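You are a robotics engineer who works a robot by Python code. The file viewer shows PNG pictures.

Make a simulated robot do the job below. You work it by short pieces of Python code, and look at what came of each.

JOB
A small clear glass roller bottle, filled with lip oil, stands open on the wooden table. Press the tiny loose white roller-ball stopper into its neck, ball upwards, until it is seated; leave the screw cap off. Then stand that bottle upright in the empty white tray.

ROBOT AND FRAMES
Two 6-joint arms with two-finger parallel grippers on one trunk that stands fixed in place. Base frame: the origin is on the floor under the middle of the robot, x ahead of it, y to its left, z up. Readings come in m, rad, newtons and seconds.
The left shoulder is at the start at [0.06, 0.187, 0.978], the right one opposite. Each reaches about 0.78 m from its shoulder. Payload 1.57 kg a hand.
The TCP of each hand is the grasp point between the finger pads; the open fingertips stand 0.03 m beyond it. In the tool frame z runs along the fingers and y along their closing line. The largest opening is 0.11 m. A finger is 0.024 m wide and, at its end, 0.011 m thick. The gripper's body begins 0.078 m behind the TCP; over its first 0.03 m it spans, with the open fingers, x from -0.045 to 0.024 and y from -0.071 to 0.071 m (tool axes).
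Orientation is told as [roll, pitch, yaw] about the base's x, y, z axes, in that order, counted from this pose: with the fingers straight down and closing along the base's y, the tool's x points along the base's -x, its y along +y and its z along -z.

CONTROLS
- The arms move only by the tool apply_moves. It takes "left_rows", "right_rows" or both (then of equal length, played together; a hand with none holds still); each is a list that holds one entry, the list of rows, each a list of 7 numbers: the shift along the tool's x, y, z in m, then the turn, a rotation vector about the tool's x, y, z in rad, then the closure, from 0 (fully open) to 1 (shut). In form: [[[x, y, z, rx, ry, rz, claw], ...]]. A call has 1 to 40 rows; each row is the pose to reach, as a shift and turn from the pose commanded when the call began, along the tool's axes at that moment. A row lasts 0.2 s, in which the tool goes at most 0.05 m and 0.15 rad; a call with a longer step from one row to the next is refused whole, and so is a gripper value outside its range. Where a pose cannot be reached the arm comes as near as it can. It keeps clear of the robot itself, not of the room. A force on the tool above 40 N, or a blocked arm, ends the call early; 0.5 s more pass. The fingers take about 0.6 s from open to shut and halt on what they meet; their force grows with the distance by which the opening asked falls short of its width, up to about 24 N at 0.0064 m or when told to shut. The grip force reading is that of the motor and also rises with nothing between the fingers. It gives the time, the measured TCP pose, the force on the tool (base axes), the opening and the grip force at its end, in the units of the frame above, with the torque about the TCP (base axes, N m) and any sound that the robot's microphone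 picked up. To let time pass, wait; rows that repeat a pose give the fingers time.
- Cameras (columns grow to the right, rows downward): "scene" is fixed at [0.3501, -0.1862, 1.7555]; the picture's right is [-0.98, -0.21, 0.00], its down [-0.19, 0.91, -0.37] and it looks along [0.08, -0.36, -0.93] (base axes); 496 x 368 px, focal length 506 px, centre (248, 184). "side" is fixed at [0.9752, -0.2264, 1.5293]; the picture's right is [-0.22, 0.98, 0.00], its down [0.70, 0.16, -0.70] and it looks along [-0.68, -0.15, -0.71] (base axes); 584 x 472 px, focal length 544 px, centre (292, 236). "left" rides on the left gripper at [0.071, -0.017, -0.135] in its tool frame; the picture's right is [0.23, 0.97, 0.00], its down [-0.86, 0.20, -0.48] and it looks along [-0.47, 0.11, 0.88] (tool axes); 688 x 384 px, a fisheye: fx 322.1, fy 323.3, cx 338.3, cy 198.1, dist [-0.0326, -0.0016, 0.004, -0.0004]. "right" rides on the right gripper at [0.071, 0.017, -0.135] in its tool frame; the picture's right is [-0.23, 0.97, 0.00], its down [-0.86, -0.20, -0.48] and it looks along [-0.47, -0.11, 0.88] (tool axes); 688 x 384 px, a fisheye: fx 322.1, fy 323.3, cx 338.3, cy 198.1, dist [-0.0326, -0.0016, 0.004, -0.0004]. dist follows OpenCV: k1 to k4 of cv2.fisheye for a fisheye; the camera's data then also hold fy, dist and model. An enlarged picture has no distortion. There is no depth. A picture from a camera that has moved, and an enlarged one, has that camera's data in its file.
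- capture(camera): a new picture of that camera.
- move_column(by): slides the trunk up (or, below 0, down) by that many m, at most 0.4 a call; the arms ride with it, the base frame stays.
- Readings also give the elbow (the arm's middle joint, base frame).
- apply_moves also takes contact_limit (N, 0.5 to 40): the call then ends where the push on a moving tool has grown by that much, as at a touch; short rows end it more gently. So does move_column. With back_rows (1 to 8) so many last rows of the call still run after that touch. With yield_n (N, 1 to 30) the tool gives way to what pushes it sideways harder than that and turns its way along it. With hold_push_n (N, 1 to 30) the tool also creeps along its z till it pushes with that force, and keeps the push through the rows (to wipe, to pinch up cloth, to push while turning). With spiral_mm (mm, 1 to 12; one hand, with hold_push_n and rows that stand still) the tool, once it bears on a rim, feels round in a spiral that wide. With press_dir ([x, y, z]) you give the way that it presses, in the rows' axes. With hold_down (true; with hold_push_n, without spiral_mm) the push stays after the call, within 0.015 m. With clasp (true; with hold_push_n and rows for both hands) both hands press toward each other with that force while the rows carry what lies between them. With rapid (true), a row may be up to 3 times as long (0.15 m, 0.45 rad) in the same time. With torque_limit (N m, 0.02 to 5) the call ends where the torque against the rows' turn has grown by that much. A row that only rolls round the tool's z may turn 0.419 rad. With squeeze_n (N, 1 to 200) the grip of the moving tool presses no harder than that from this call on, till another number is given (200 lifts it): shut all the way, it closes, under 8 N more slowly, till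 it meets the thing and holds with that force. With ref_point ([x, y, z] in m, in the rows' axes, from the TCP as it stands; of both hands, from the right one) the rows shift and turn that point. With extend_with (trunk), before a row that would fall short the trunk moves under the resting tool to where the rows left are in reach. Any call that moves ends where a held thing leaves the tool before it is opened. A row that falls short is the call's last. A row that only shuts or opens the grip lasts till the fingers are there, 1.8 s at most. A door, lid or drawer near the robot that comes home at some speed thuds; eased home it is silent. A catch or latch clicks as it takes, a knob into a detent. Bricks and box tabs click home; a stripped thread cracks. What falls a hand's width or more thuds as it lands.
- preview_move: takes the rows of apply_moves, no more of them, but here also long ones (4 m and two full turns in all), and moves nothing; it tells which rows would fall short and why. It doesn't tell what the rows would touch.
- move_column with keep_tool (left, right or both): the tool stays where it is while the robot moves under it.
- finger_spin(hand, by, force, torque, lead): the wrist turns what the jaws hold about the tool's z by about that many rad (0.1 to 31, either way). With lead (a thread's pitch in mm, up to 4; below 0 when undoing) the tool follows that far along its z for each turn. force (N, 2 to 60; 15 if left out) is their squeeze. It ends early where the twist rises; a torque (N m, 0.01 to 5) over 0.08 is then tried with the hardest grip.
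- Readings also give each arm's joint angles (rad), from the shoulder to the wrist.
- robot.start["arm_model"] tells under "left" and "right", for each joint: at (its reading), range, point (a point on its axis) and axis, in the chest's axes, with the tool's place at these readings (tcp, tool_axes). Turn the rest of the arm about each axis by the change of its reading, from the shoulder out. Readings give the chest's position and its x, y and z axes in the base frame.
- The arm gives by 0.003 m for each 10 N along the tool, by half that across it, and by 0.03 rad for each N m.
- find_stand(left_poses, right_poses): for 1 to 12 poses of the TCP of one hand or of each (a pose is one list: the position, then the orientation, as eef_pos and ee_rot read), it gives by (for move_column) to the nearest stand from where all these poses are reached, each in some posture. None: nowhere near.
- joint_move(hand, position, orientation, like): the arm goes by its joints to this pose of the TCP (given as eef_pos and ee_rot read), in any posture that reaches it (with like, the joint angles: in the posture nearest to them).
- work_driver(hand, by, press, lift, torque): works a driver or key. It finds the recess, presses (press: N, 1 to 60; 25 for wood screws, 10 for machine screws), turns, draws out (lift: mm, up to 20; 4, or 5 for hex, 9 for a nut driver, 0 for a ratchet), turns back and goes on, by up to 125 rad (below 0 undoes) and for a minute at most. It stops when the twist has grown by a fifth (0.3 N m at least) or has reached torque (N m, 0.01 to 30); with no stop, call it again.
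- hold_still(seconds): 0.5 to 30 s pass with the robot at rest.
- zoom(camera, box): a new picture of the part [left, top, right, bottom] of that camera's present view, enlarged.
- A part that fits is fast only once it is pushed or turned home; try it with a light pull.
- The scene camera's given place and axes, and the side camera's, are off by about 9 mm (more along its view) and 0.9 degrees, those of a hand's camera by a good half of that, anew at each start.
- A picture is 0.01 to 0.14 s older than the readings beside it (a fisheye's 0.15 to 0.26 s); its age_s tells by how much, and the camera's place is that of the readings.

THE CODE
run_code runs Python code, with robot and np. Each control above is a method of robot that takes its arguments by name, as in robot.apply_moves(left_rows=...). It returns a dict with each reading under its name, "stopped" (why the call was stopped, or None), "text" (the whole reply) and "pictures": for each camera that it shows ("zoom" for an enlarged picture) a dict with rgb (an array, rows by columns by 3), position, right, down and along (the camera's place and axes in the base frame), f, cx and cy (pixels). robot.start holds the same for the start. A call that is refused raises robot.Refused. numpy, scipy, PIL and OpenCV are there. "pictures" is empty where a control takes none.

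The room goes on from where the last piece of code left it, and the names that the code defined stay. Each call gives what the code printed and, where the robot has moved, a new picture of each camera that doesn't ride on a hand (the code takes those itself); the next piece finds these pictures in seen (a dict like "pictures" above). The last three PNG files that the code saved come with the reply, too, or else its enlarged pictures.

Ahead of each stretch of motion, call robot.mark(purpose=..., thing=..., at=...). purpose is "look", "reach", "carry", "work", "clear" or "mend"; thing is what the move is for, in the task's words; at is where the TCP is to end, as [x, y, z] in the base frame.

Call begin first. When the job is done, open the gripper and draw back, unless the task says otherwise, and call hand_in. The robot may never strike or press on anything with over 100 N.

Request:
begin()

```text
The code runs in /workdir/runs/start0.
time_s: 0.0
left_eef_pos: [0.4043, -0.0473, 1.0779]
left_ee_rot: [-0.003, -0.001, -0.001]
left_wrist_force: [0.0, 0.4, 0.3]
left_ft_torque: [0.0, -0.01, 0.01]
left_width: 0.1098
left_grip_force: 0.0
left_joint angles: [-0.599, 0.661, 0.0, 0.466, 0.0, 2.011, 0.599]
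left_elbow: [0.2278, 0.0734, 1.1846]
right_eef_pos: [0.247, -0.3754, 1.0063]
right_ee_rot: [0.002, 0.0, 0.001]
right_wrist_force: [-0.3, -0.3, -0.1]
right_ft_torque: [0.01, 0.02, 0.0]
right_width: 0.1102
right_grip_force: 0.2
right_joint angles: [0.787, -0.08, 0.0, 1.85, 0.0, 1.374, -0.787]
right_elbow: [0.0659, -0.1955, 1.2656]
trunk travel left (down, up): [-0.506, 0.484]
chest position: [0.0004, -0.0007, 0.9778]
chest axes: [[1.0, 0.0002, -0.0006], [-0.0002, 1.0, 0.0011], [0.0006, -0.0011, 1.0]]
at 0 s; pictures: scene, side
```

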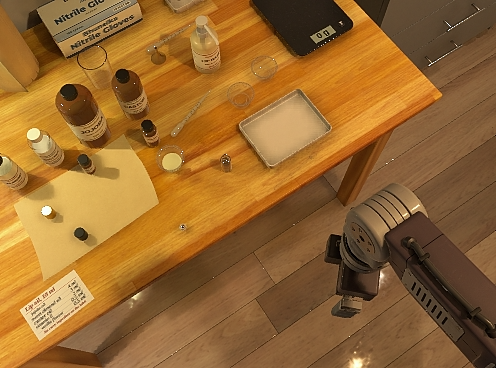

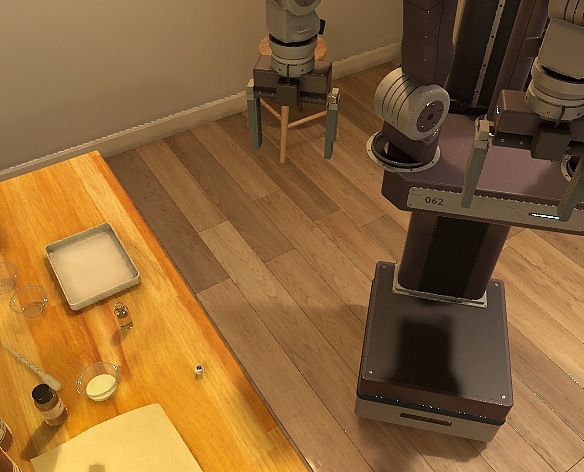

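```python
from PIL import Image
import json
print(robot.start.keys())
for k,v in robot.start['pictures'].items():
    print(k,{a:b for a,b in v.items() if a!='rgb'})
print(robot.start['arm_model'])
z1=robot.zoom(camera='scene',box=[165,135,255,245])
z2=robot.zoom(camera='side',box=[105,290,220,390])
print(z1['text']); print(z2['text'])
for z in (z1,z2):
    print({a:(b if a!='rgb' else b.shape) for a,b in z['pictures']['zoom'].items()})
```

```text
dict_keys(['stopped', 'text', 'time_s', 'left_eef_pos', 'left_ee_rot', 'left_wrist_force', 'left_ft_torque', 'left_width', 'left_grip_force', 'left_joint angles', 'left_elbow', 'right_eef_pos', 'right_ee_rot', 'right_wrist_force', 'right_ft_torque', 'right_width', 'right_grip_force', 'right_joint angles', 'right_elbow', 'trunk travel left (down, up)', 'chest position', 'chest axes', 'pictures', 'arm_model'])
scene {'position': array([ 0.3501, -0.1862,  1.7555]), 'right': array([-0.9781, -0.208 ,  0.    ]), 'down': array([-0.1933,  0.909 , -0.3692]), 'along': array([ 0.0768, -0.3611, -0.9293]), 'f': 505.5, 'cx': 248.0, 'cy': 184.0, 'age_s': 0.091}
right {'position': array([ 0.176 , -0.3582,  1.1404]), 'right': array([0.2274, 0.9738, 0.0025]), 'down': array([ 0.8551, -0.2008,  0.478 ]), 'along': array([ 0.466 , -0.1066, -0.8784]), 'f': 322.1, 'cx': 338.3, 'cy': 198.1, 'fy': 323.3, 'dist': array([-0.0326, -0.0016,  0.004 , -0.0004]), 'model': 'fisheye', 'age_s': 0.242}
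left {'position': array([ 0.3323, -0.063 ,  1.2118]), 'right': array([-0.2282,  0.9736, -0.001 ]), 'down': array([0.8544, 0.2007, 0.4793]), 'along': array([ 0.4669,  0.1085, -0.8777]), 'f': 322.1, 'cx': 338.3, 'cy': 198.1, 'fy': 323.3, 'dist': array([-0.0326, -0.0016,  0.004 , -0.0004]), 'model': 'fisheye', 'age_s': 0.237}
side {'position': array([ 0.9752, -0.2264,  1.5293]), 'right': array([-0.2178,  0.976 ,  0.    ]), 'down': array([ 0.6966,  0.1555, -0.7004]), 'along': array([-0.6836, -0.1526, -0.7137]), 'f': 544.5, 'cx': 292.0, 'cy': 236.0, 'age_s': 0.087}
{'left': {'at': [-0.599, 0.662, 0.0, 0.46653, 0.0007, 2.00992, 0.59935], 'range': [[-2.25147, 2.25147], [-0.31416, 2.70526], [0.0, 0.0], [0.03491, 2.56563], [-2.86234, 2.86234], [-0.95993, 2.00713], [-3.00197, 3.00197]], 'point': [[0.0595, 0.1883, -0.0998], [0.0594, 0.1884, 0.0002], [0.1029, 0.1588, 0.0678], [0.2261, 0.0748, 0.2052], [0.2743, 0.0419, 0.2699], [0.4018, -0.045, 0.3432], [0.402, -0.0453, 0.2732]], 'axis': [[-0.0006, 0.0011, 1.0], [0.5638, 0.8259, -0.0006], [0.0, 0.0, 0.0], [0.5638, 0.8259, -0.0006], [-0.7462, 0.5091, -0.429], [0.564, 0.8258, -0.0012], [-0.0028, 0.0034, 1.0]], 'slides': [False, False, False, False, False, False, False], 'tcp': [0.4025, -0.0459, 0.1002], 'tool_axes': [[-1.0, -0.0001, -0.0028], [-0.0001, 1.0, -0.0034], [0.0028, -0.0034, -1.0]]}, 'right': {'at': [0.78662, -0.08098, 0.0, 1.84918, 0.0, 1.37323, -0.78679], 'range': [[-2.25147, 2.25147], [-0.31416, 2.70526], [0.0, 0.0], [0.03491, 2.56563], [-2.86234, 2.86234], [-0.95993, 2.00713], [-3.00197, 3.00197]], 'point': [[0.0595, -0.1864, -0.0994], [0.0594, -0.1863, 0.0006], [0.0545, -0.1813, 0.086], [0.0664, -0.1932, 0.288], [0.1267, -0.2537, 0.3051], [0.2451, -0.3723, 0.2718], [0.2451, -0.3724, 0.2018]], 'axis': [[0.0006, -0.0011, -1.0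], [0.708, 0.7062, -0.0003], [0.0, 0.0, 0.0], [0.708, 0.7062, -0.0003], [0.6926, -0.6944, -0.1951], [0.708, 0.7062, -0.0004], [0.0006, -0.0012, -1.0]], 'slides': [False, False, False, False, False, False, False], 'tcp': [0.2453, -0.3726, 0.0288], 'tool_axes': [[-1.0, -0.0002, -0.0006], [-0.0002, 1.0, -0.0012], [0.0006, -0.0012, -1.0]]}}
3.35 times; it has an f, cx and cy of its own
4.72 times; it has an f, cx and cy of its own
{'position': array([ 0.3501, -0.1862,  1.7555]), 'right': array([-0.9781, -0.208 ,  0.    ]), 'down': array([-0.1933,  0.909 , -0.3692]), 'along': array([ 0.0768, -0.3611, -0.9293]), 'f': 1691.2, 'cx': 375.1, 'cy': 163.9, 'age_s': 0.091, 'rgb': (368, 496, 3)}
{'position': array([ 0.9752, -0.2264,  1.5293]), 'right': array([-0.2178,  0.976 ,  0.    ]), 'down': array([ 0.6966,  0.1555, -0.7004]), 'along': array([-0.6836, -0.1526, -0.7137]), 'f': 2569.9, 'cx': 903.2, 'cy': -254.9, 'age_s': 0.087, 'rgb': (472, 584, 3)}
at 0 s; pictures: 002_zoom.png, 003_zoom.png
```

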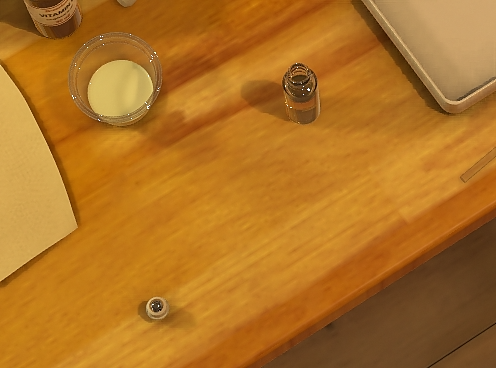

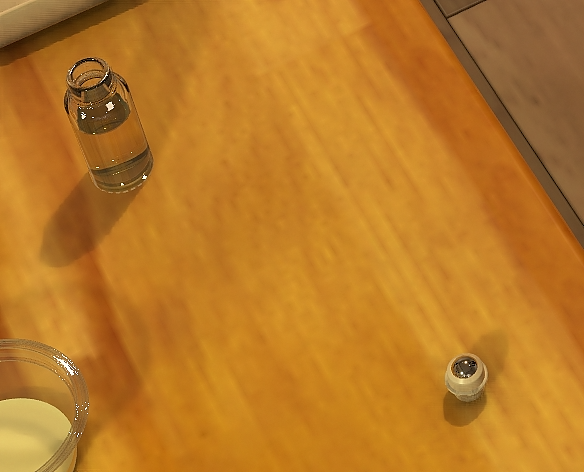

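```python
import cv2
def save(p,name,s=1):
    im=Image.fromarray(p['rgb'])
    if s!=1: im=im.resize((im.width*s,im.height*s),Image.BICUBIC)
    im.save(name)
def Z(cam,c,w):
    return robot.zoom(camera=cam,box=[c[0]-w/2,c[1]-w*0.38,c[0]+w/2,c[1]+w*0.38])['pictures']['zoom']
sb=Z('scene',(226,162),50); ss=Z('scene',(183,227),50)
db=Z('side',(123,316),60); ds=Z('side',(199,370),60)
a=np.concatenate([sb['rgb'],ss['rgb']],1); Image.fromarray(a).save('a.png')
a=np.concatenate([db['rgb'],ds['rgb']],1); Image.fromarray(a).save('b.png')
for p in (sb,ss,db,ds): print(p['f'],p['cx'],p['cy'],p['rgb'].shape)
a=np.concatenate([robot.start['pictures'][k]['rgb'] for k in ('left','right')],0); Image.fromarray(a).save('c.png')
```

```text
4895.7 461.1 397.1 (368, 496, 3)
4895.7 877.5 -232.4 (368, 496, 3)
5299.5 1936.9 -542.7 (472, 584, 3)
5299.5 1197.2 -1068.3 (472, 584, 3)
at 0 s; pictures: a.png, b.png, c.png
```

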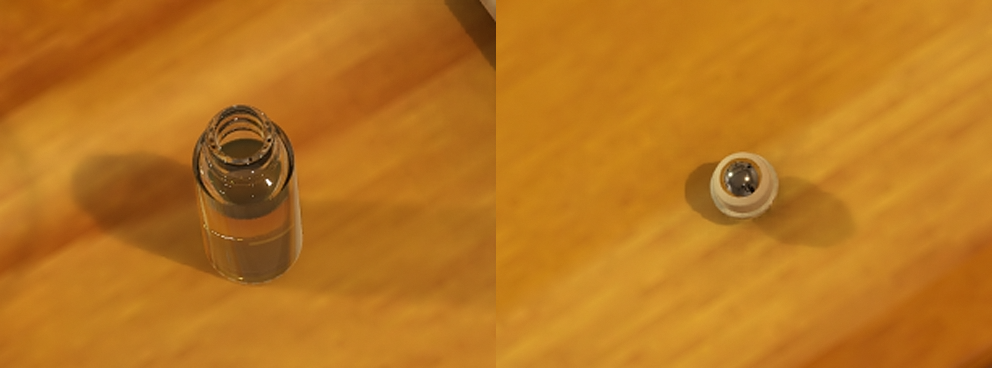

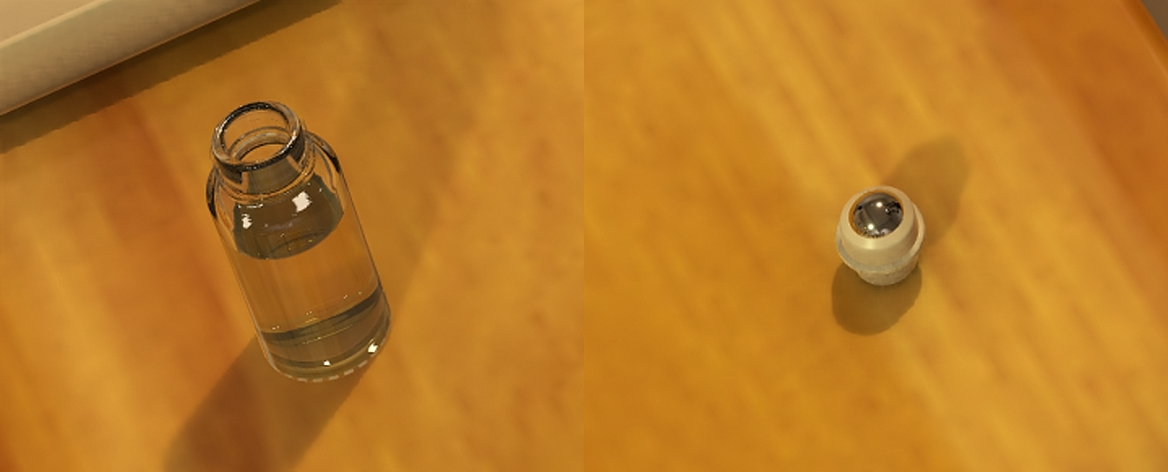

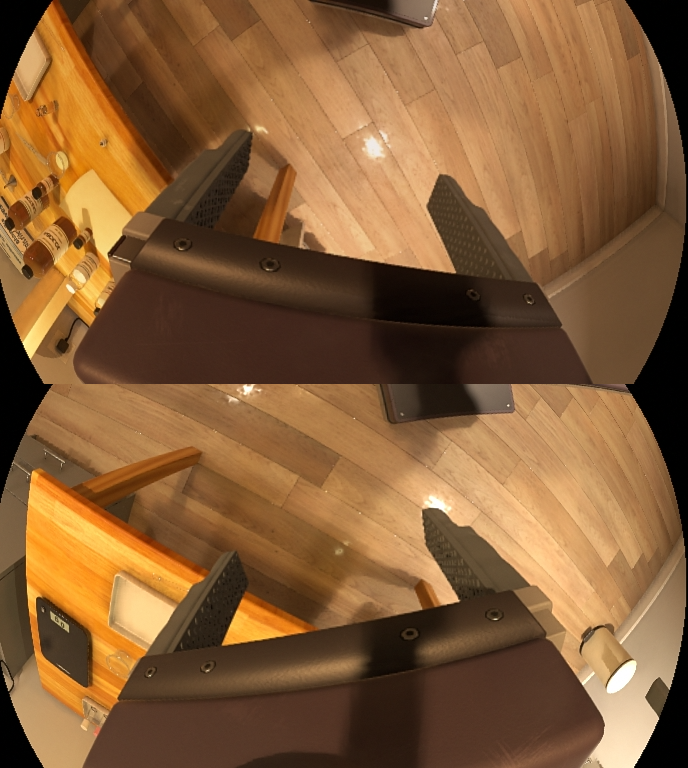

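```python
def ray(p,u,v):
    if p.get('model')=='fisheye':
        K=np.array([[p['f'],0,p['cx']],[0,p['fy'],p['cy']],[0,0,1]])
        x,y=cv2.fisheye.undistortPoints(np.array([[[u,v]]],float),K,np.array(p['dist']))[0,0]
    else:
        x=(u-p['cx'])/p['f']; y=(v-p['cy'])/p.get('fy',p['f'])
    d=x*np.array(p['right'])+y*np.array(p['down'])+np.array(p['along'])
    return np.array(p['position']),d/np.linalg.norm(d)
def tri(*rays):
    A=np.zeros((3,3));b=np.zeros(3)
    for o,d in rays:
        M=np.eye(3)-np.outer(d,d);A+=M;b+=M@o
    x=np.linalg.solve(A,b)
    return x,[round(float(np.linalg.norm(np.cross(x-o,d))),4) for o,d in rays]
def onz(r,z):
    o,d=r; return o+d*(z-o[2])/d[2]
def proj(p,X):
    X=np.array(X)-p['position']; c=np.array([X@p['right'],X@p['down'],X@p['along']])
    if p.get('model')=='fisheye':
        K=np.array([[p['f'],0,p['cx']],[0,p['fy'],p['cy']],[0,0,1]])
        return cv2.fisheye.distortPoints(np.array([[c[:2]/c[2]]]),K,np.array(p['dist']))[0,0]
    return np.array([p['cx']+p['f']*c[0]/c[2],p['cy']+p.get('fy',p['f'])*c[1]/c[2]])
np.set_printoptions(precision=4,suppress=True)
print('ball',tri(ray(ss,741-496,178),ray(ds,876-584,214)))
print('mouth',tri(ray(sb,240,134),ray(db,258,136)))
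print('bottom',tri(ray(sb,255,243),ray(db,325,335)))
S=robot.start['pictures']['scene'];D=robot.start['pictures']['side']
print('table corner',tri(ray(S,442,95),ray(D,98,151)))
st=Z('scene',(285,128),125); dt=Z('side',(92,265),130)
Image.fromarray(st['rgb']).save('a.png');Image.fromarray(dt['rgb']).save('b.png')
L=robot.start['pictures']['left'];R=robot.start['pictures']['right']
zl=robot.zoom(camera='left',box=[20,80,130,170])['pictures']['zoom']
Image.fromarray(zl['rgb']).save('c.png')
```

```text
ball (array([ 0.5489, -0.4685,  0.74  ]), [0.0092, 0.0092])
mouth (array([ 0.4917, -0.6231,  0.7877]), [0.0099, 0.0099])
bottom (array([ 0.491 , -0.6245,  0.7268]), [0.0105, 0.0105])
table corner (array([ 0.0371, -0.9071,  0.7329]), [0.0082, 0.0082])
at 0 s; pictures: a.png, b.png, c.png
```

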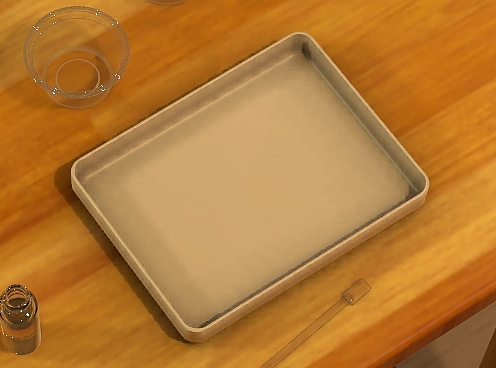

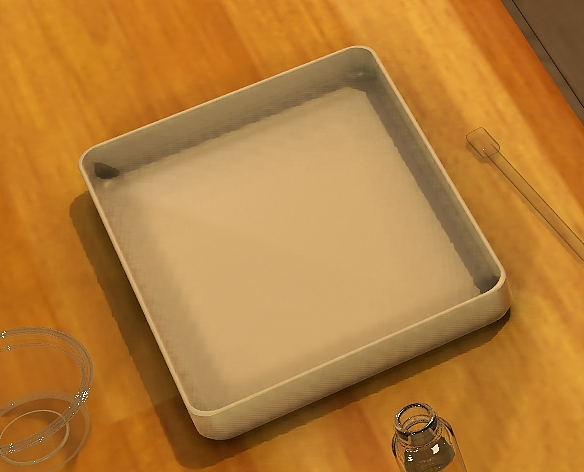

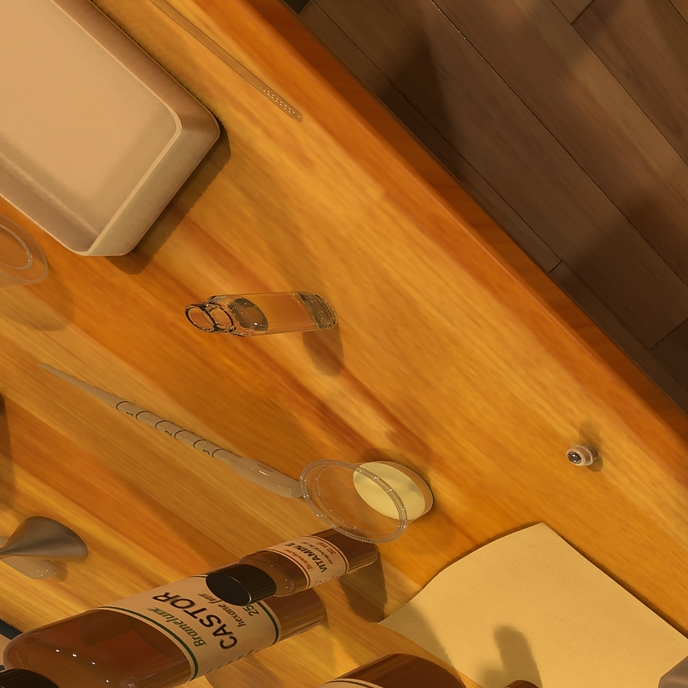

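```python
print('ball',tri(ray(ss,741-496,178),ray(ds,876-584,214),ray(zl,576,457)))
print('mouth',tri(ray(sb,240,134),ray(db,258,136),ray(zl,200,318)))
f1=robot.zoom(camera='side',box=[235,70,355,170])['pictures']['zoom']
f2=robot.zoom(camera='scene',box=[305,225,405,325])['pictures']['zoom']
f3=robot.zoom(camera='side',box=[450,110,584,235])['pictures']['zoom']
save(f1,'a.png',2);save(f2,'b.png',2);save(f3,'c.png',2)
print(robot.start['text'])
```

```text
ball (array([ 0.5556, -0.4629,  0.7538]), [0.0123, 0.0105, 0.0092])
mouth (array([ 0.4974, -0.6178,  0.7973]), [0.012, 0.0101, 0.0068])
time_s: 0.0
left_eef_pos: [0.4043, -0.0473, 1.0779]
left_ee_rot: [-0.003, -0.001, -0.001]
left_wrist_force: [0.0, 0.4, 0.3]
left_ft_torque: [0.0, -0.01, 0.01]
left_width: 0.1098
left_grip_force: 0.0
left_joint angles: [-0.599, 0.661, 0.0, 0.466, 0.0, 2.011, 0.599]
left_elbow: [0.2278, 0.0734, 1.1846]
right_eef_pos: [0.247, -0.3754, 1.0063]
right_ee_rot: [0.002, 0.0, 0.001]
right_wrist_force: [-0.3, -0.3, -0.1]
right_ft_torque: [0.01, 0.02, 0.0]
right_width: 0.1102
right_grip_force: 0.2
right_joint angles: [0.787, -0.08, 0.0, 1.85, 0.0, 1.374, -0.787]
right_elbow: [0.0659, -0.1955, 1.2656]
trunk travel left (down, up): [-0.506, 0.484]
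chest position: [0.0004, -0.0007, 0.9778]
chest axes: [[1.0, 0.0002, -0.0006], [-0.0002, 1.0, 0.0011], [0.0006, -0.0011, 1.0]]
at 0 s; pictures: a.png, b.png, c.png
```

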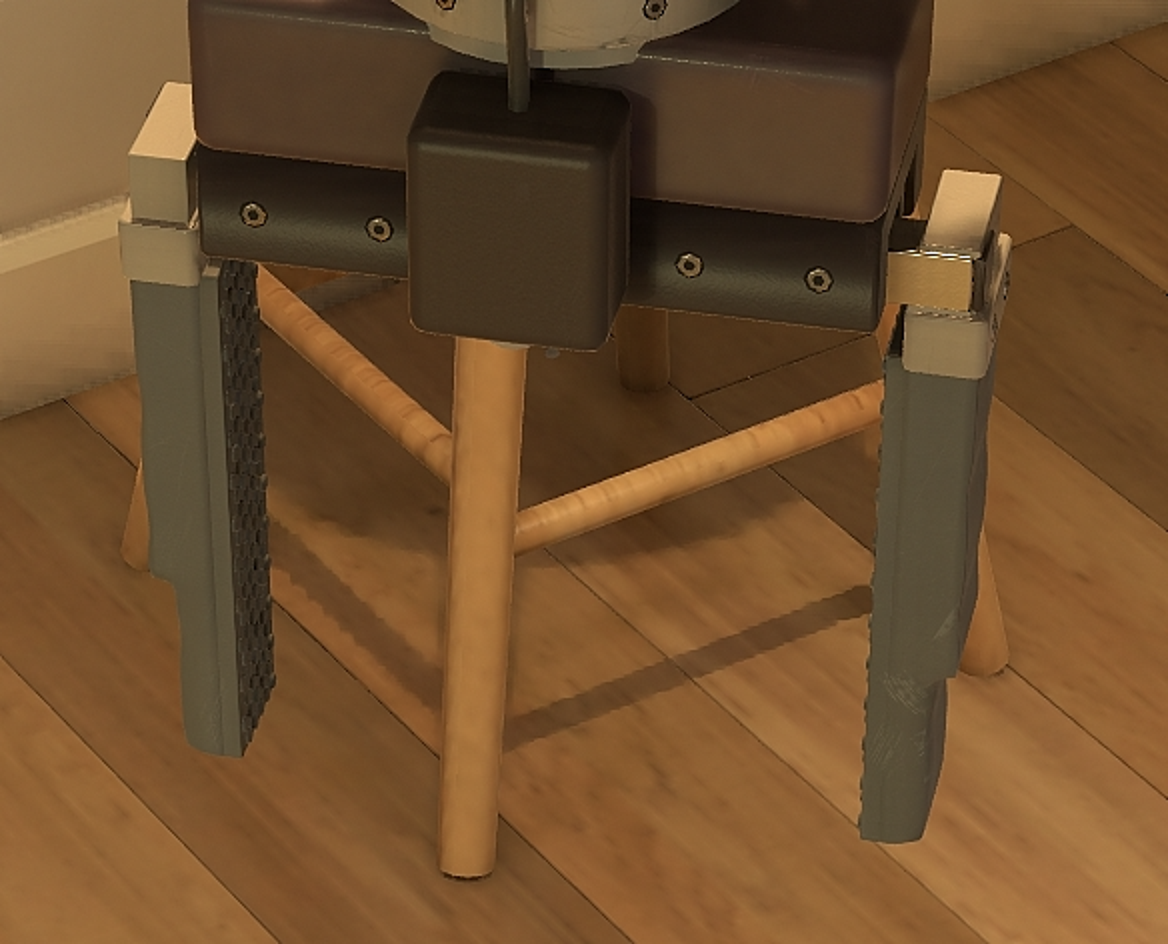

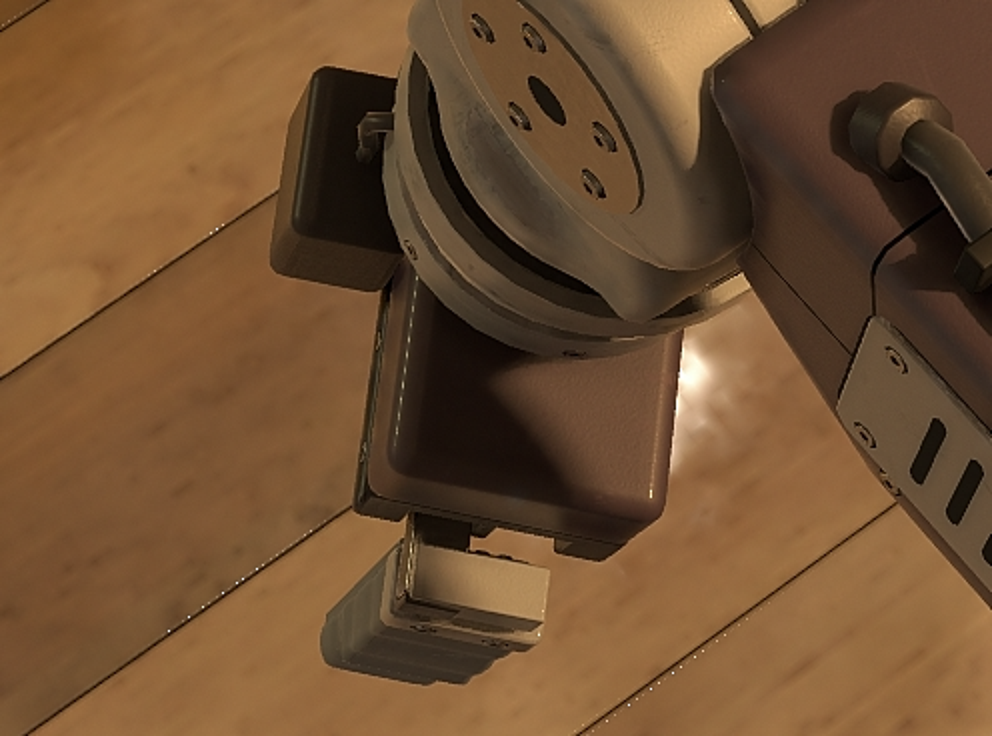

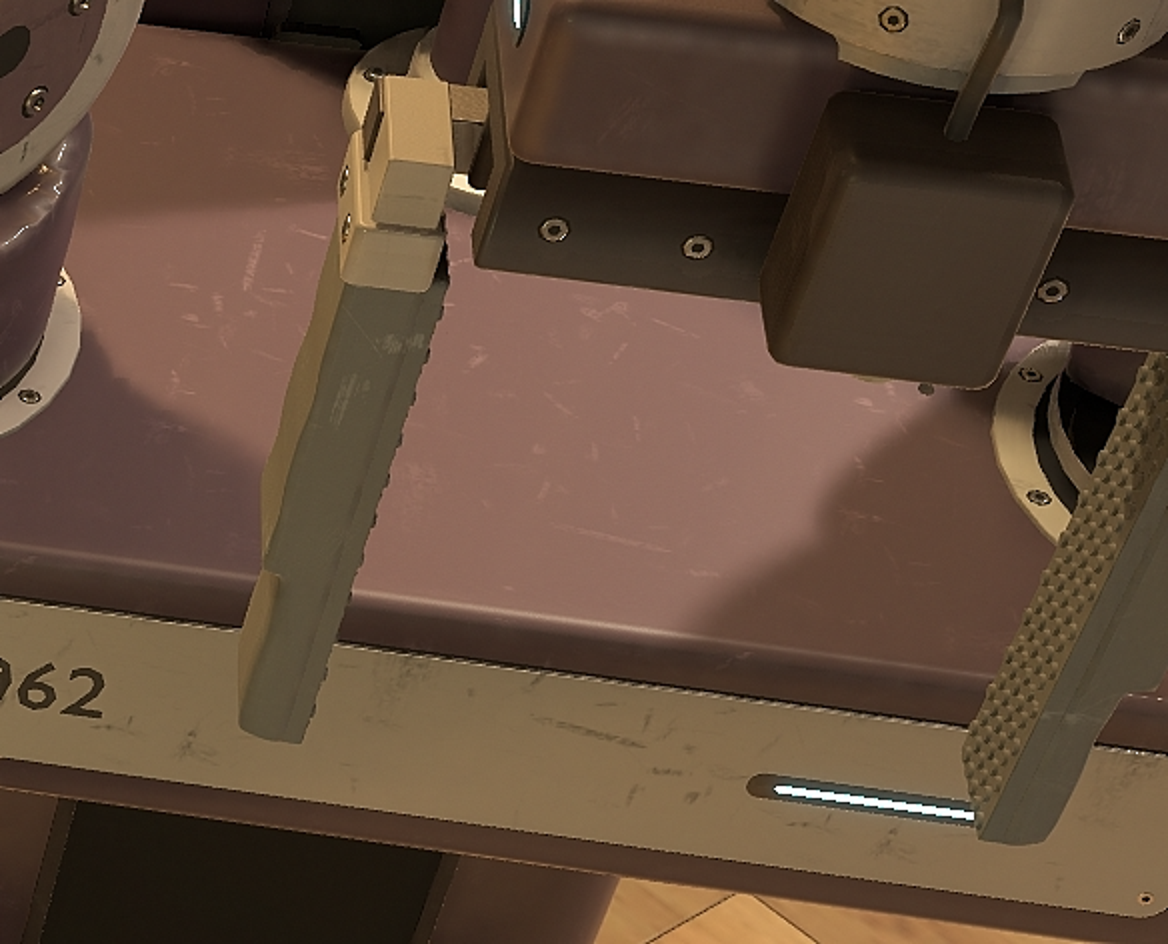

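```python
from scipy.spatial.transform import Rotation as Rot
R0=np.diag([-1.,1,-1])
def Rof(rpy): return Rot.from_euler('xyz',rpy).as_matrix()@R0
def rpyof(Rm): return Rot.from_matrix(Rm@R0.T).as_euler('xyz')
g1=robot.zoom(camera='right',box=[170,150,290,270])['pictures']['zoom']
g2=robot.zoom(camera='right',box=[400,105,520,225])['pictures']['zoom']
p0=np.array(robot.start['right_eef_pos']);Rr0=Rof(robot.start['right_ee_rot'])
for g,s,n in((g1,-1,'a.png'),(g2,1,'b.png')):
    im=g['rgb'].copy()
    for x in(-.012,.012):
        for z in (0.03,0.02,0.01,0,-.01,-.02):
            uv=proj(g,p0+Rr0@[x,s*.055,z]); cv2.circle(im,tuple(int(round(a)) for a in uv),2,(255,0,0),-1)
            if z==.03: print(s,x,uv)
    Image.fromarray(im).save(n)
def Rt(az,tilt,spin=0):
    # fingers lean by tilt toward azimuth az
    return Rot.from_euler('z',az).as_matrix()@Rot.from_euler('y',-tilt).as_matrix()@Rot.from_euler('z',spin).as_matrix()@R0
for t in (0,10,15,20,25,30,45):
    Rm=Rt(np.radians(-45),np.radians(t))
    tip=np.array([.495,-.62,.80]); 
    Rs=Rt(np.radians(-30),np.radians(t))
    ps=[list(tip-Rm[:,2]*.027)+list(rpyof(Rm)),list(np.array([.552,-.465,.74])-Rs[:,2]*.027)+list(rpyof(Rs))]
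    print(t,robot.find_stand(right_poses=ps)['text'],robot.find_stand(right_poses=ps[1:])['text'])
```

```text
-1 -0.012 [501.6196 334.4357]
-1 0.012 [428.0172 160.6804]
1 -0.012 [167.7953 399.7943]
1 0.012 [150.1893 212.5757]
0 by: None by: None
10 by: None by: None
15 by: None by: 0.0
20 by: None by: 0.0
25 by: 0.0 by: 0.0
30 by: 0.0 by: 0.0
45 by: 0.0 by: 0.0
at 0 s; pictures: scene, side, a.png, b.png
```

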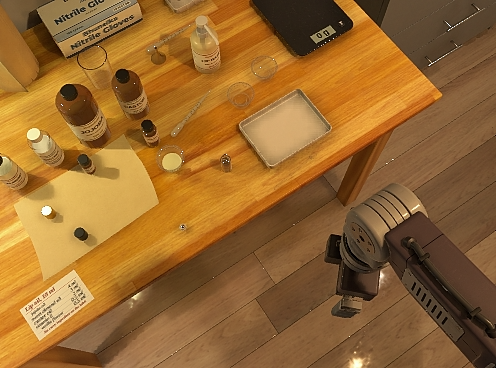

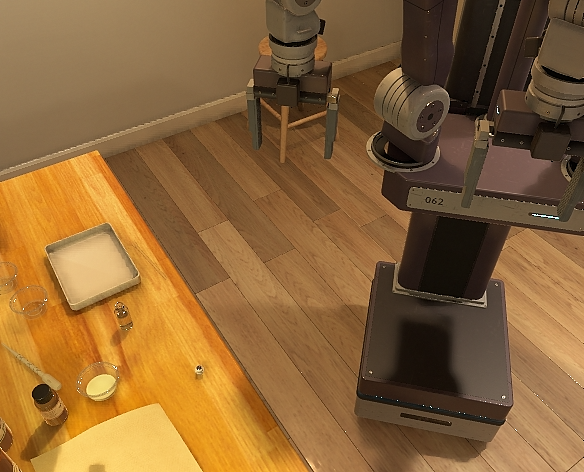

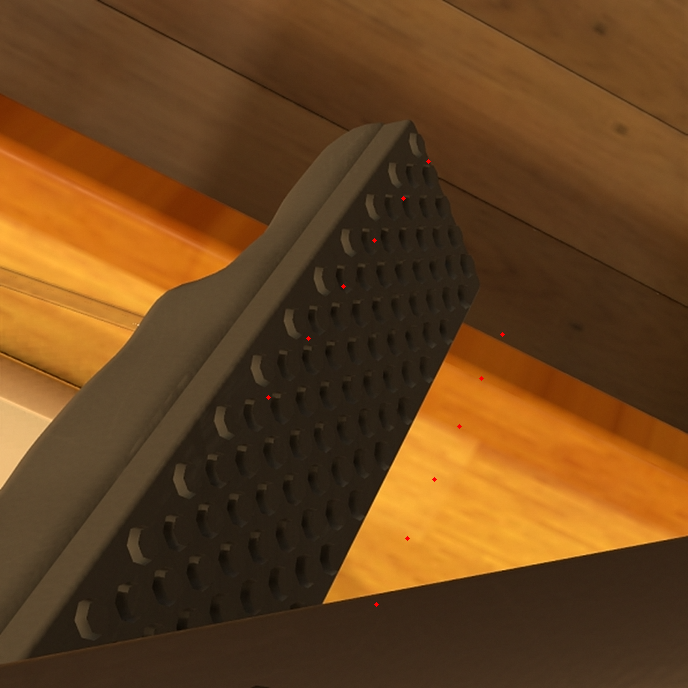

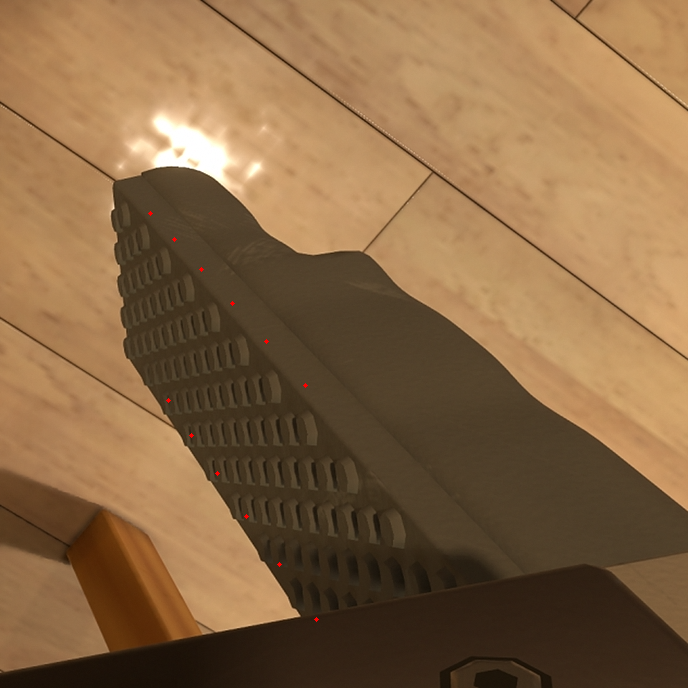

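```python
from scipy.spatial.transform import Slerp
cmd={'p':p0.copy(),'R':Rof([0,0,0]),'c':0.0}
def rows_from(poses):
    rows=[]
    for p,Rm,c in poses:
        rows.append([float(a) for a in list(cmd['R'].T@(p-cmd['p']))+list(Rot.from_matrix(cmd['R'].T@Rm).as_rotvec())+[min(1,max(0,c))]])
    return rows
def path(p,Rm=None,c=None,n=10,ctrl=(),ease=True):
    Rm=cmd['R'] if Rm is None else Rm; c=cmd['c'] if c is None else c
    sl=Slerp([0,1],Rot.from_matrix([cmd['R'],Rm])); out=[]
    for i in range(1,n+1):
        t=i/n; s=(3*t*t-2*t**3) if ease else t
        P=[cmd['p']]+[np.array(q) for q in ctrl]+[np.array(p)]
        while len(P)>1: P=[(1-s)*a+s*b for a,b in zip(P[:-1],P[1:])]
        out.append((P[0],sl(min(1,s)).as_matrix(),cmd['c']+(c-cmd['c'])*s))
    return out
log=[]
def go(poses,**k):
    r=robot.apply_moves(right_rows=[rows_from(poses)],**k)
    cmd['p'],cmd['R'],cmd['c']=poses[-1]
    log.append(r)
    print('stopped',r['stopped']);print('cmd',cmd['p'],rpyof(cmd['R']))
    print('\n'.join(l for l in r['text'].split('\n') if not l.startswith('left') and not l.startswith('chest axes')))
    return r
def clo(w): return 1-w/0.11
TILT=np.radians(30); azS=np.radians(-30); RS=Rt(azS,TILT)
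corner=np.array([.012,0,.03])
fS=np.array([np.cos(azS),np.sin(azS),0]); up=np.array([0,0,1.])
pre=np.array([.552,-.465,.742])-fS*.04+up*.07-RS@corner
P=path(pre,RS,clo(.04),n=13,ctrl=[pre-RS[:,2]*.11])
print(pre,robot.preview_move(right_rows=[rows_from(P)])['text'])
# keep more start views for calibration
rz1=robot.zoom(camera='right',box=[10,70,190,320])['pictures']['zoom']
save(rz1,'a.png')
```

```text
[ 0.5134 -0.4427  0.844 ] every row is in reach
at 0 s; pictures: scene, side, a.png
```

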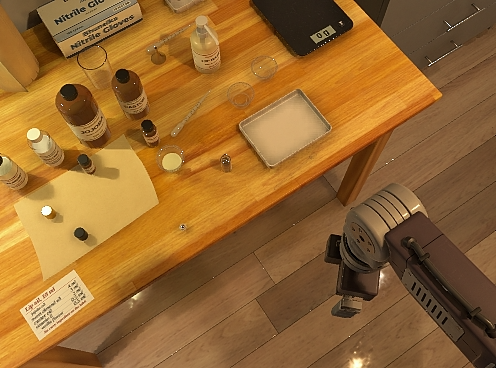

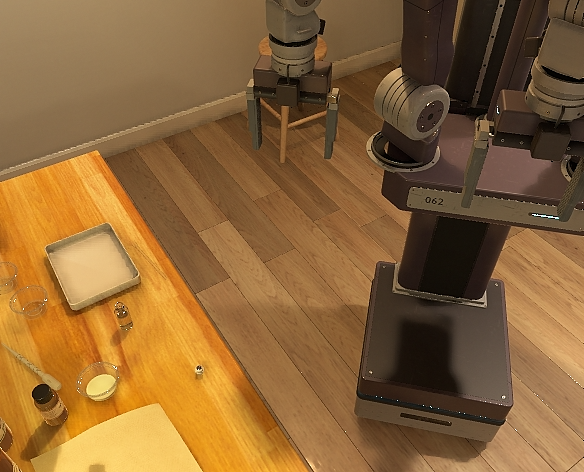

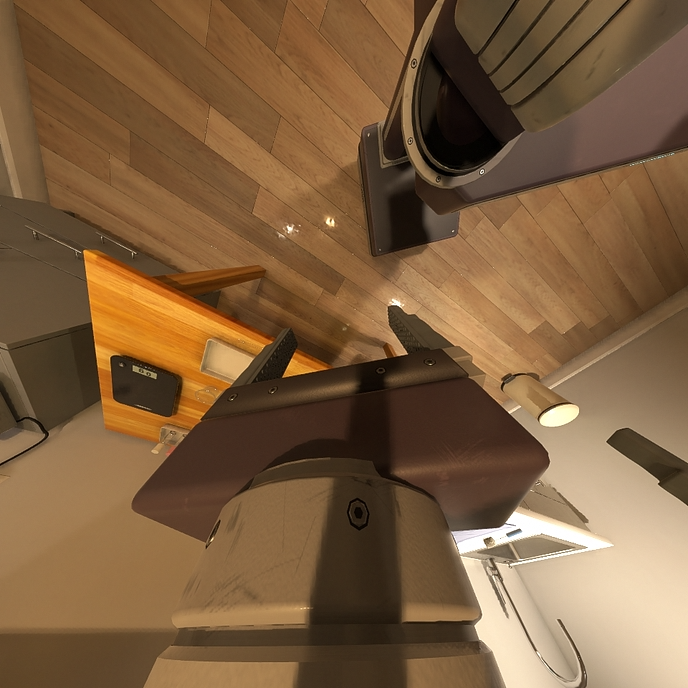

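```python
rz1=robot.zoom(camera='right',box=[35,170,165,300])['pictures']['zoom']
rz2=robot.zoom(camera='right',box=[15,60,75,120])['pictures']['zoom']
sz1=Z('scene',(380,60),150)
save(rz1,'a.png');save(rz2,'b.png');save(sz1,'c.png',2)
```

```text
at 0 s; pictures: a.png, b.png, c.png
```

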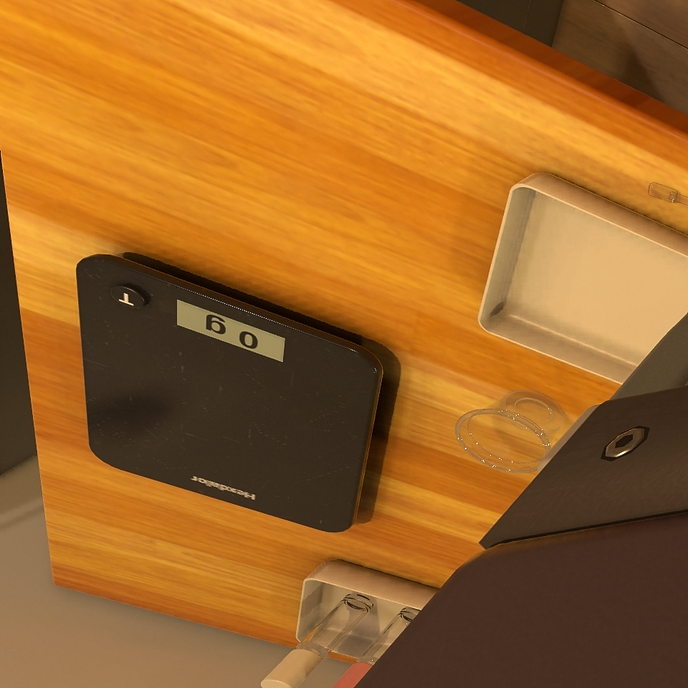

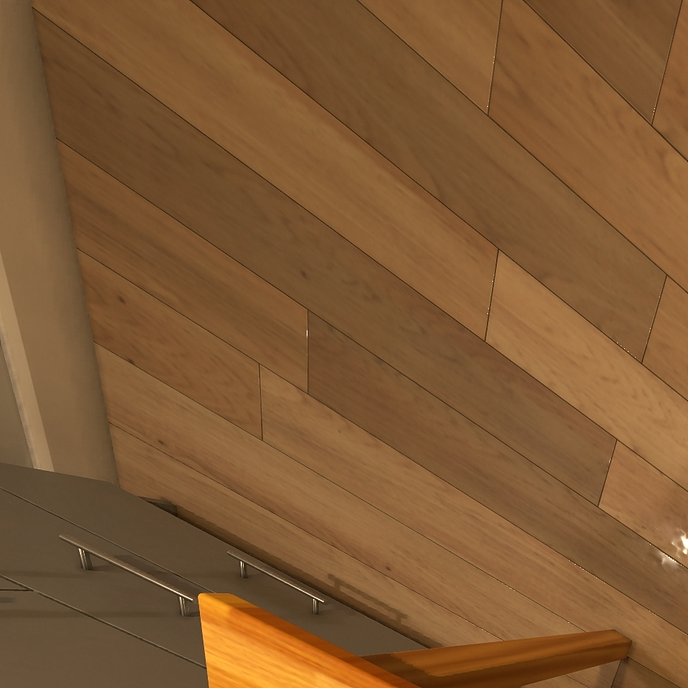

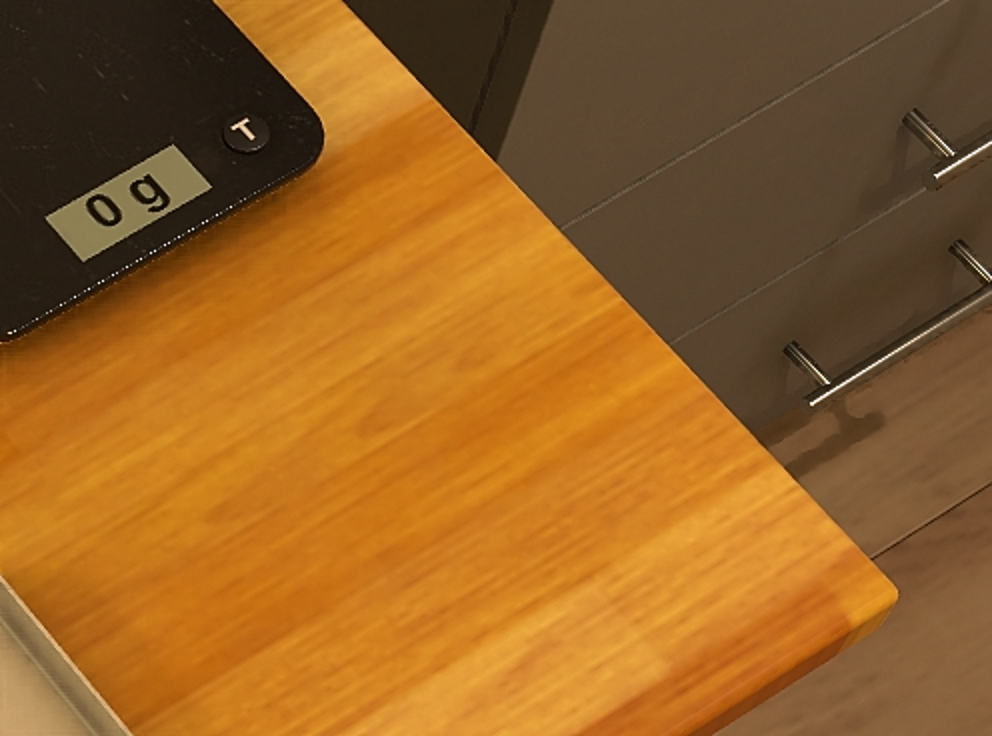

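```python
tilesS=[Z('scene',c,125) for c in [(190,230),(190,150),(285,128),(100,260),(350,110),(260,60),(60,300),(100,130)]]
tilesD=[Z('side',c,130) for c in [(190,380),(100,350),(92,265),(65,200),(65,420),(230,420)]]
tilesL=[zl,robot.zoom(camera='left',box=[60,110,170,220])['pictures']['zoom'],robot.zoom(camera='left',box=[5,150,115,260])['pictures']['zoom']]
robot.mark(purpose='reach',thing='white roller-ball stopper',at=[0.548,-0.463,0.772])
r1=go(P)
h1=robot.capture(camera='right')['pictures']['right']
save(h1,'a.png',2)
```

```text
Traceback (most recent call last):
  File "code8", line 1, in <module>
    tilesS=[Z('scene',c,125) for c in [(190,230),(190,150),(285,128),(100,260),(350,110),(260,60),(60,300),(100,130)]]
            ~^^^^^^^^^^^^^^^
  File "code2", line 7, in Z
    return robot.zoom(camera=cam,box=[c[0]-w/2,c[1]-w*0.38,c[0]+w/2,c[1]+w*0.38])['pictures']['zoom']
           ~~~~~~~~~~^^^^^^^^^^^^^^^^^^^^^^^^^^^^^^^^^^^^^^^^^^^^^^^^^^^^^^^^^^^^
Refused: -2.5 is not a number from 0 to 496
at 0 s; pictures: 040_zoom.png, 041_zoom.png, 042_zoom.png
```

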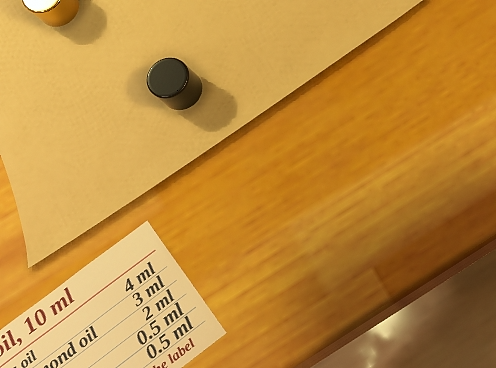

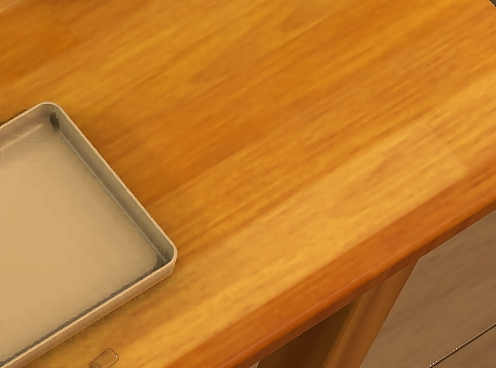

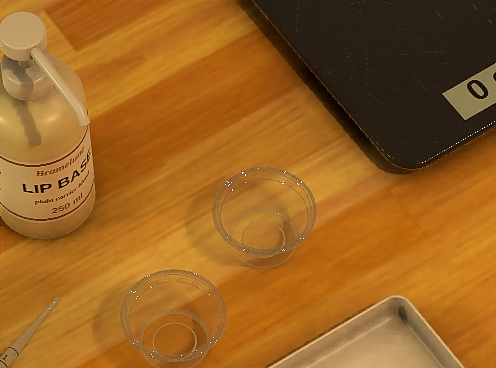

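```python
tilesS=[Z('scene',c,125) for c in [(190,230),(190,150),(285,128),(100,260),(350,110),(260,60),(63,300),(100,130)]]
tilesD=[Z('side',c,130) for c in [(190,380),(100,350),(92,265),(65,200),(65,420),(230,420)]]
tilesL=[zl,robot.zoom(camera='left',box=[60,110,170,220])['pictures']['zoom'],robot.zoom(camera='left',box=[5,150,115,260])['pictures']['zoom']]
robot.mark(purpose='reach',thing='white roller-ball stopper',at=[0.548,-0.463,0.772])
r1=go(P)
h1=robot.capture(camera='right')['pictures']['right']
save(h1,'a.png',2)
```

```text
stopped None
cmd [ 0.5134 -0.4427  0.844 ] [-0.     -0.5236 -0.5236]
time_s: 3.6
right_eef_pos: [0.5121, -0.4415, 0.8447]
right_ee_rot: [0.006, -0.525, -0.527]
right_wrist_force: [-0.5, -0.4, 0.4]
right_ft_torque: [0.0, -0.02, -0.01]
right_width: 0.041
right_grip_force: 0.1
right_joint angles: [0.51, 0.581, 0.0, 1.717, -0.014, 0.316, 0.028]
right_elbow: [0.2227, -0.2775, 1.1974]
right joints allow a turn about the tool's z of: [2.967, -2.967]
trunk travel left (down, up): [-0.506, 0.484]
chest position: [0.0018, -0.0012, 0.9778]
at 4 s; pictures: scene, side, a.png
```

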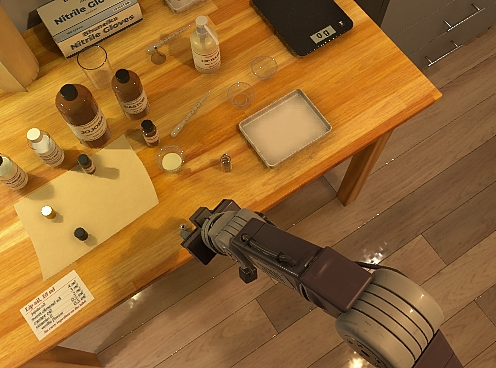

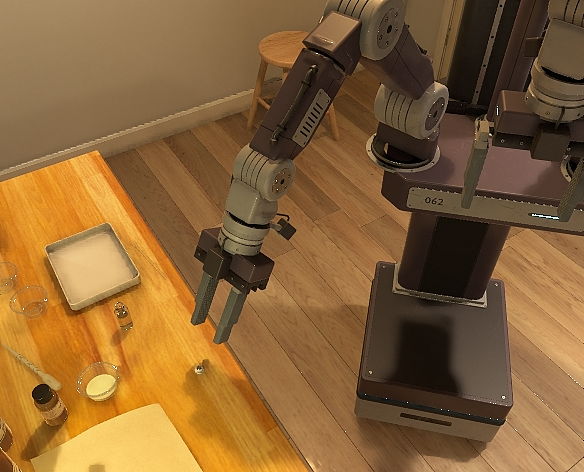

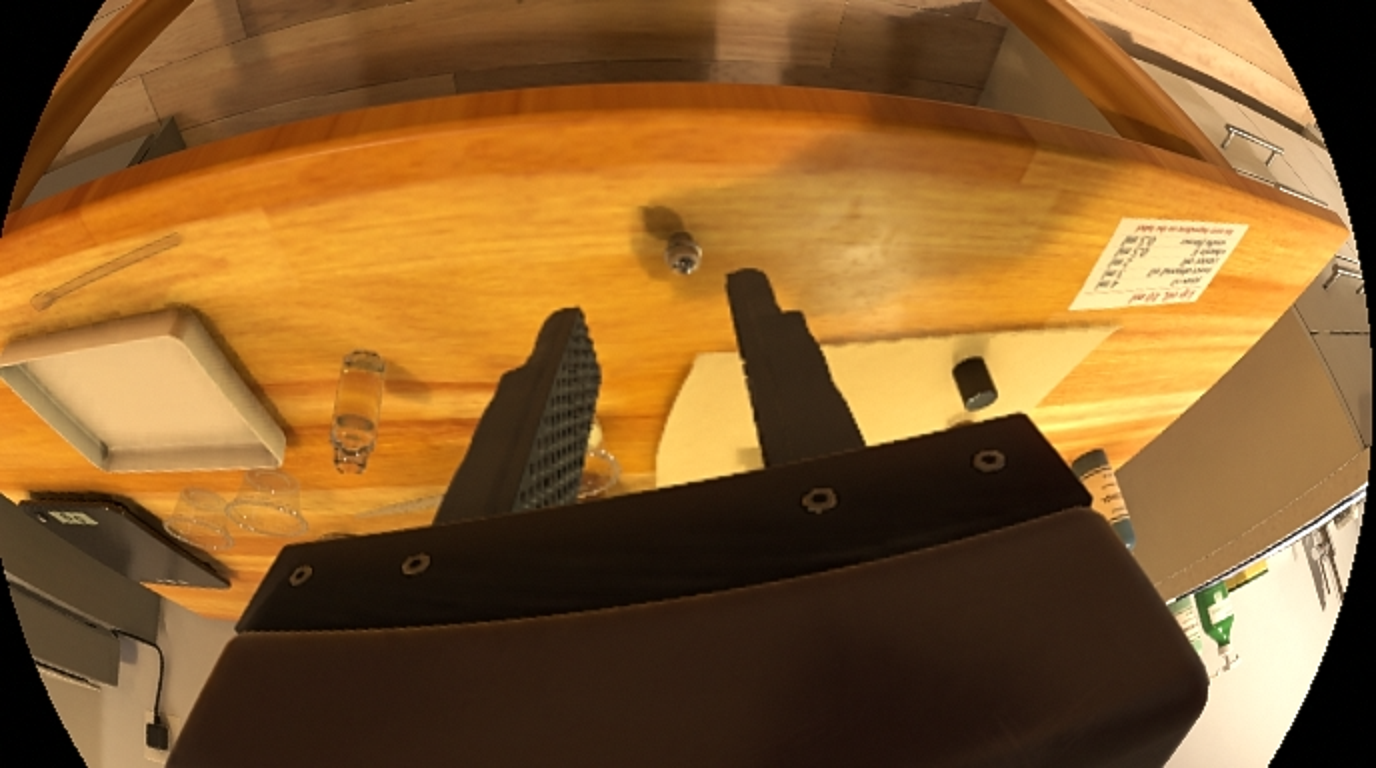

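```python
def H(c,w,cam='right'): return robot.zoom(camera=cam,box=[c[0]-w/2,c[1]-w/2,c[0]+w/2,c[1]+w/2])['pictures']['zoom']
h1s=H((342,127),50); h1b=H((178,206),80); h1f=H((330,160),120)
save(h1s,'a.png');save(h1b,'b.png');save(h1f,'c.png')
for p in (h1,h1s,h1b,h1f): print({a:b for a,b in p.items() if a!='rgb'})
```

```text
{'position': array([ 0.4078, -0.3614,  0.9262]), 'right': array([0.6565, 0.7452, 0.1166]), 'down': array([ 0.3331, -0.4252,  0.8416]), 'along': array([ 0.6767, -0.5138, -0.5274]), 'f': 322.1, 'cx': 338.3, 'cy': 198.1, 'fy': 323.3, 'dist': array([-0.0326, -0.0016,  0.004 , -0.0004]), 'model': 'fisheye', 'age_s': 0.225}
{'position': array([ 0.4078, -0.3614,  0.9262]), 'right': array([0.6565, 0.7452, 0.1166]), 'down': array([ 0.3331, -0.4252,  0.8416]), 'along': array([ 0.6767, -0.5138, -0.5274]), 'f': 2566.5, 'cx': 312.9, 'cy': 924.1, 'age_s': 0.225}
{'position': array([ 0.4078, -0.3614,  0.9262]), 'right': array([0.6565, 0.7452, 0.1166]), 'down': array([ 0.3331, -0.4252,  0.8416]), 'along': array([ 0.6767, -0.5138, -0.5274]), 'f': 2007.7, 'cx': 1479.0, 'cy': 285.1, 'age_s': 0.225}
{'position': array([ 0.4078, -0.3614,  0.9262]), 'right': array([0.6565, 0.7452, 0.1166]), 'down': array([ 0.3331, -0.4252,  0.8416]), 'along': array([ 0.6767, -0.5138, -0.5274]), 'f': 1757.9, 'cx': 392.5, 'cy': 564.2, 'age_s': 0.225}
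at 4 s; pictures: a.png, b.png, c.png
```

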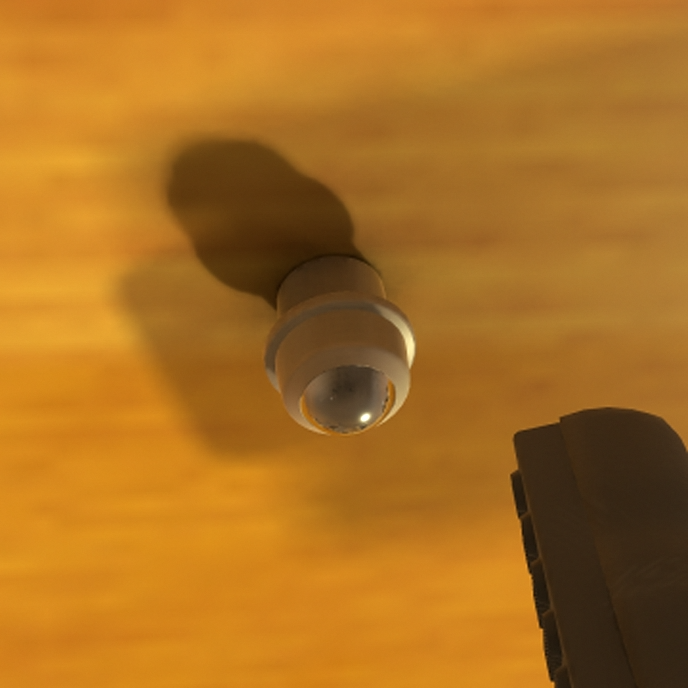

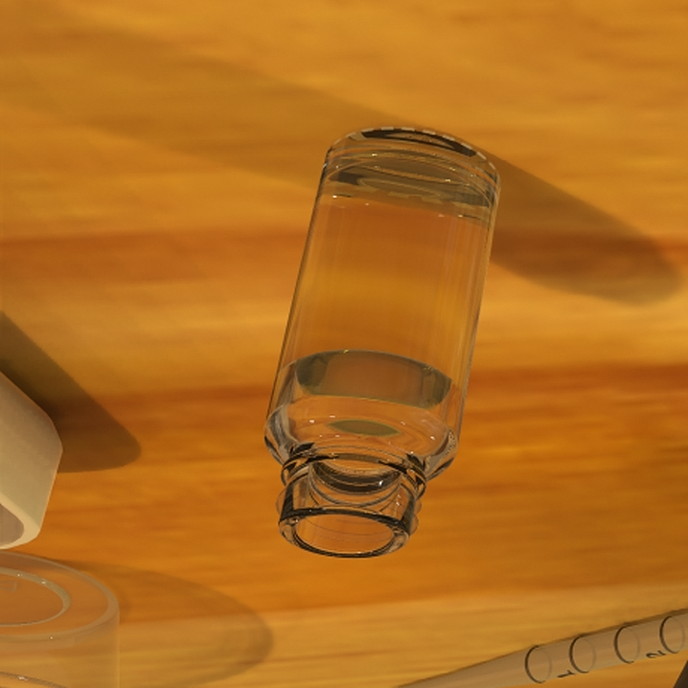

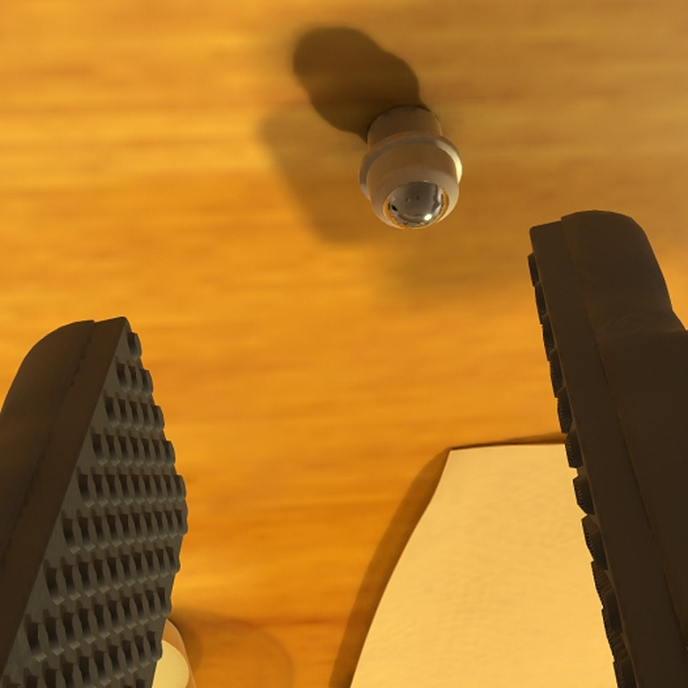

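```python
d1f=Z('side',(212,335),110); h1c=H((560,150),130); h1t=H((80,215),140)
save(d1f,'a.png',2);save(h1c,'b.png');save(h1t,'c.png')
```

```text
at 4 s; pictures: a.png, b.png, c.png
```

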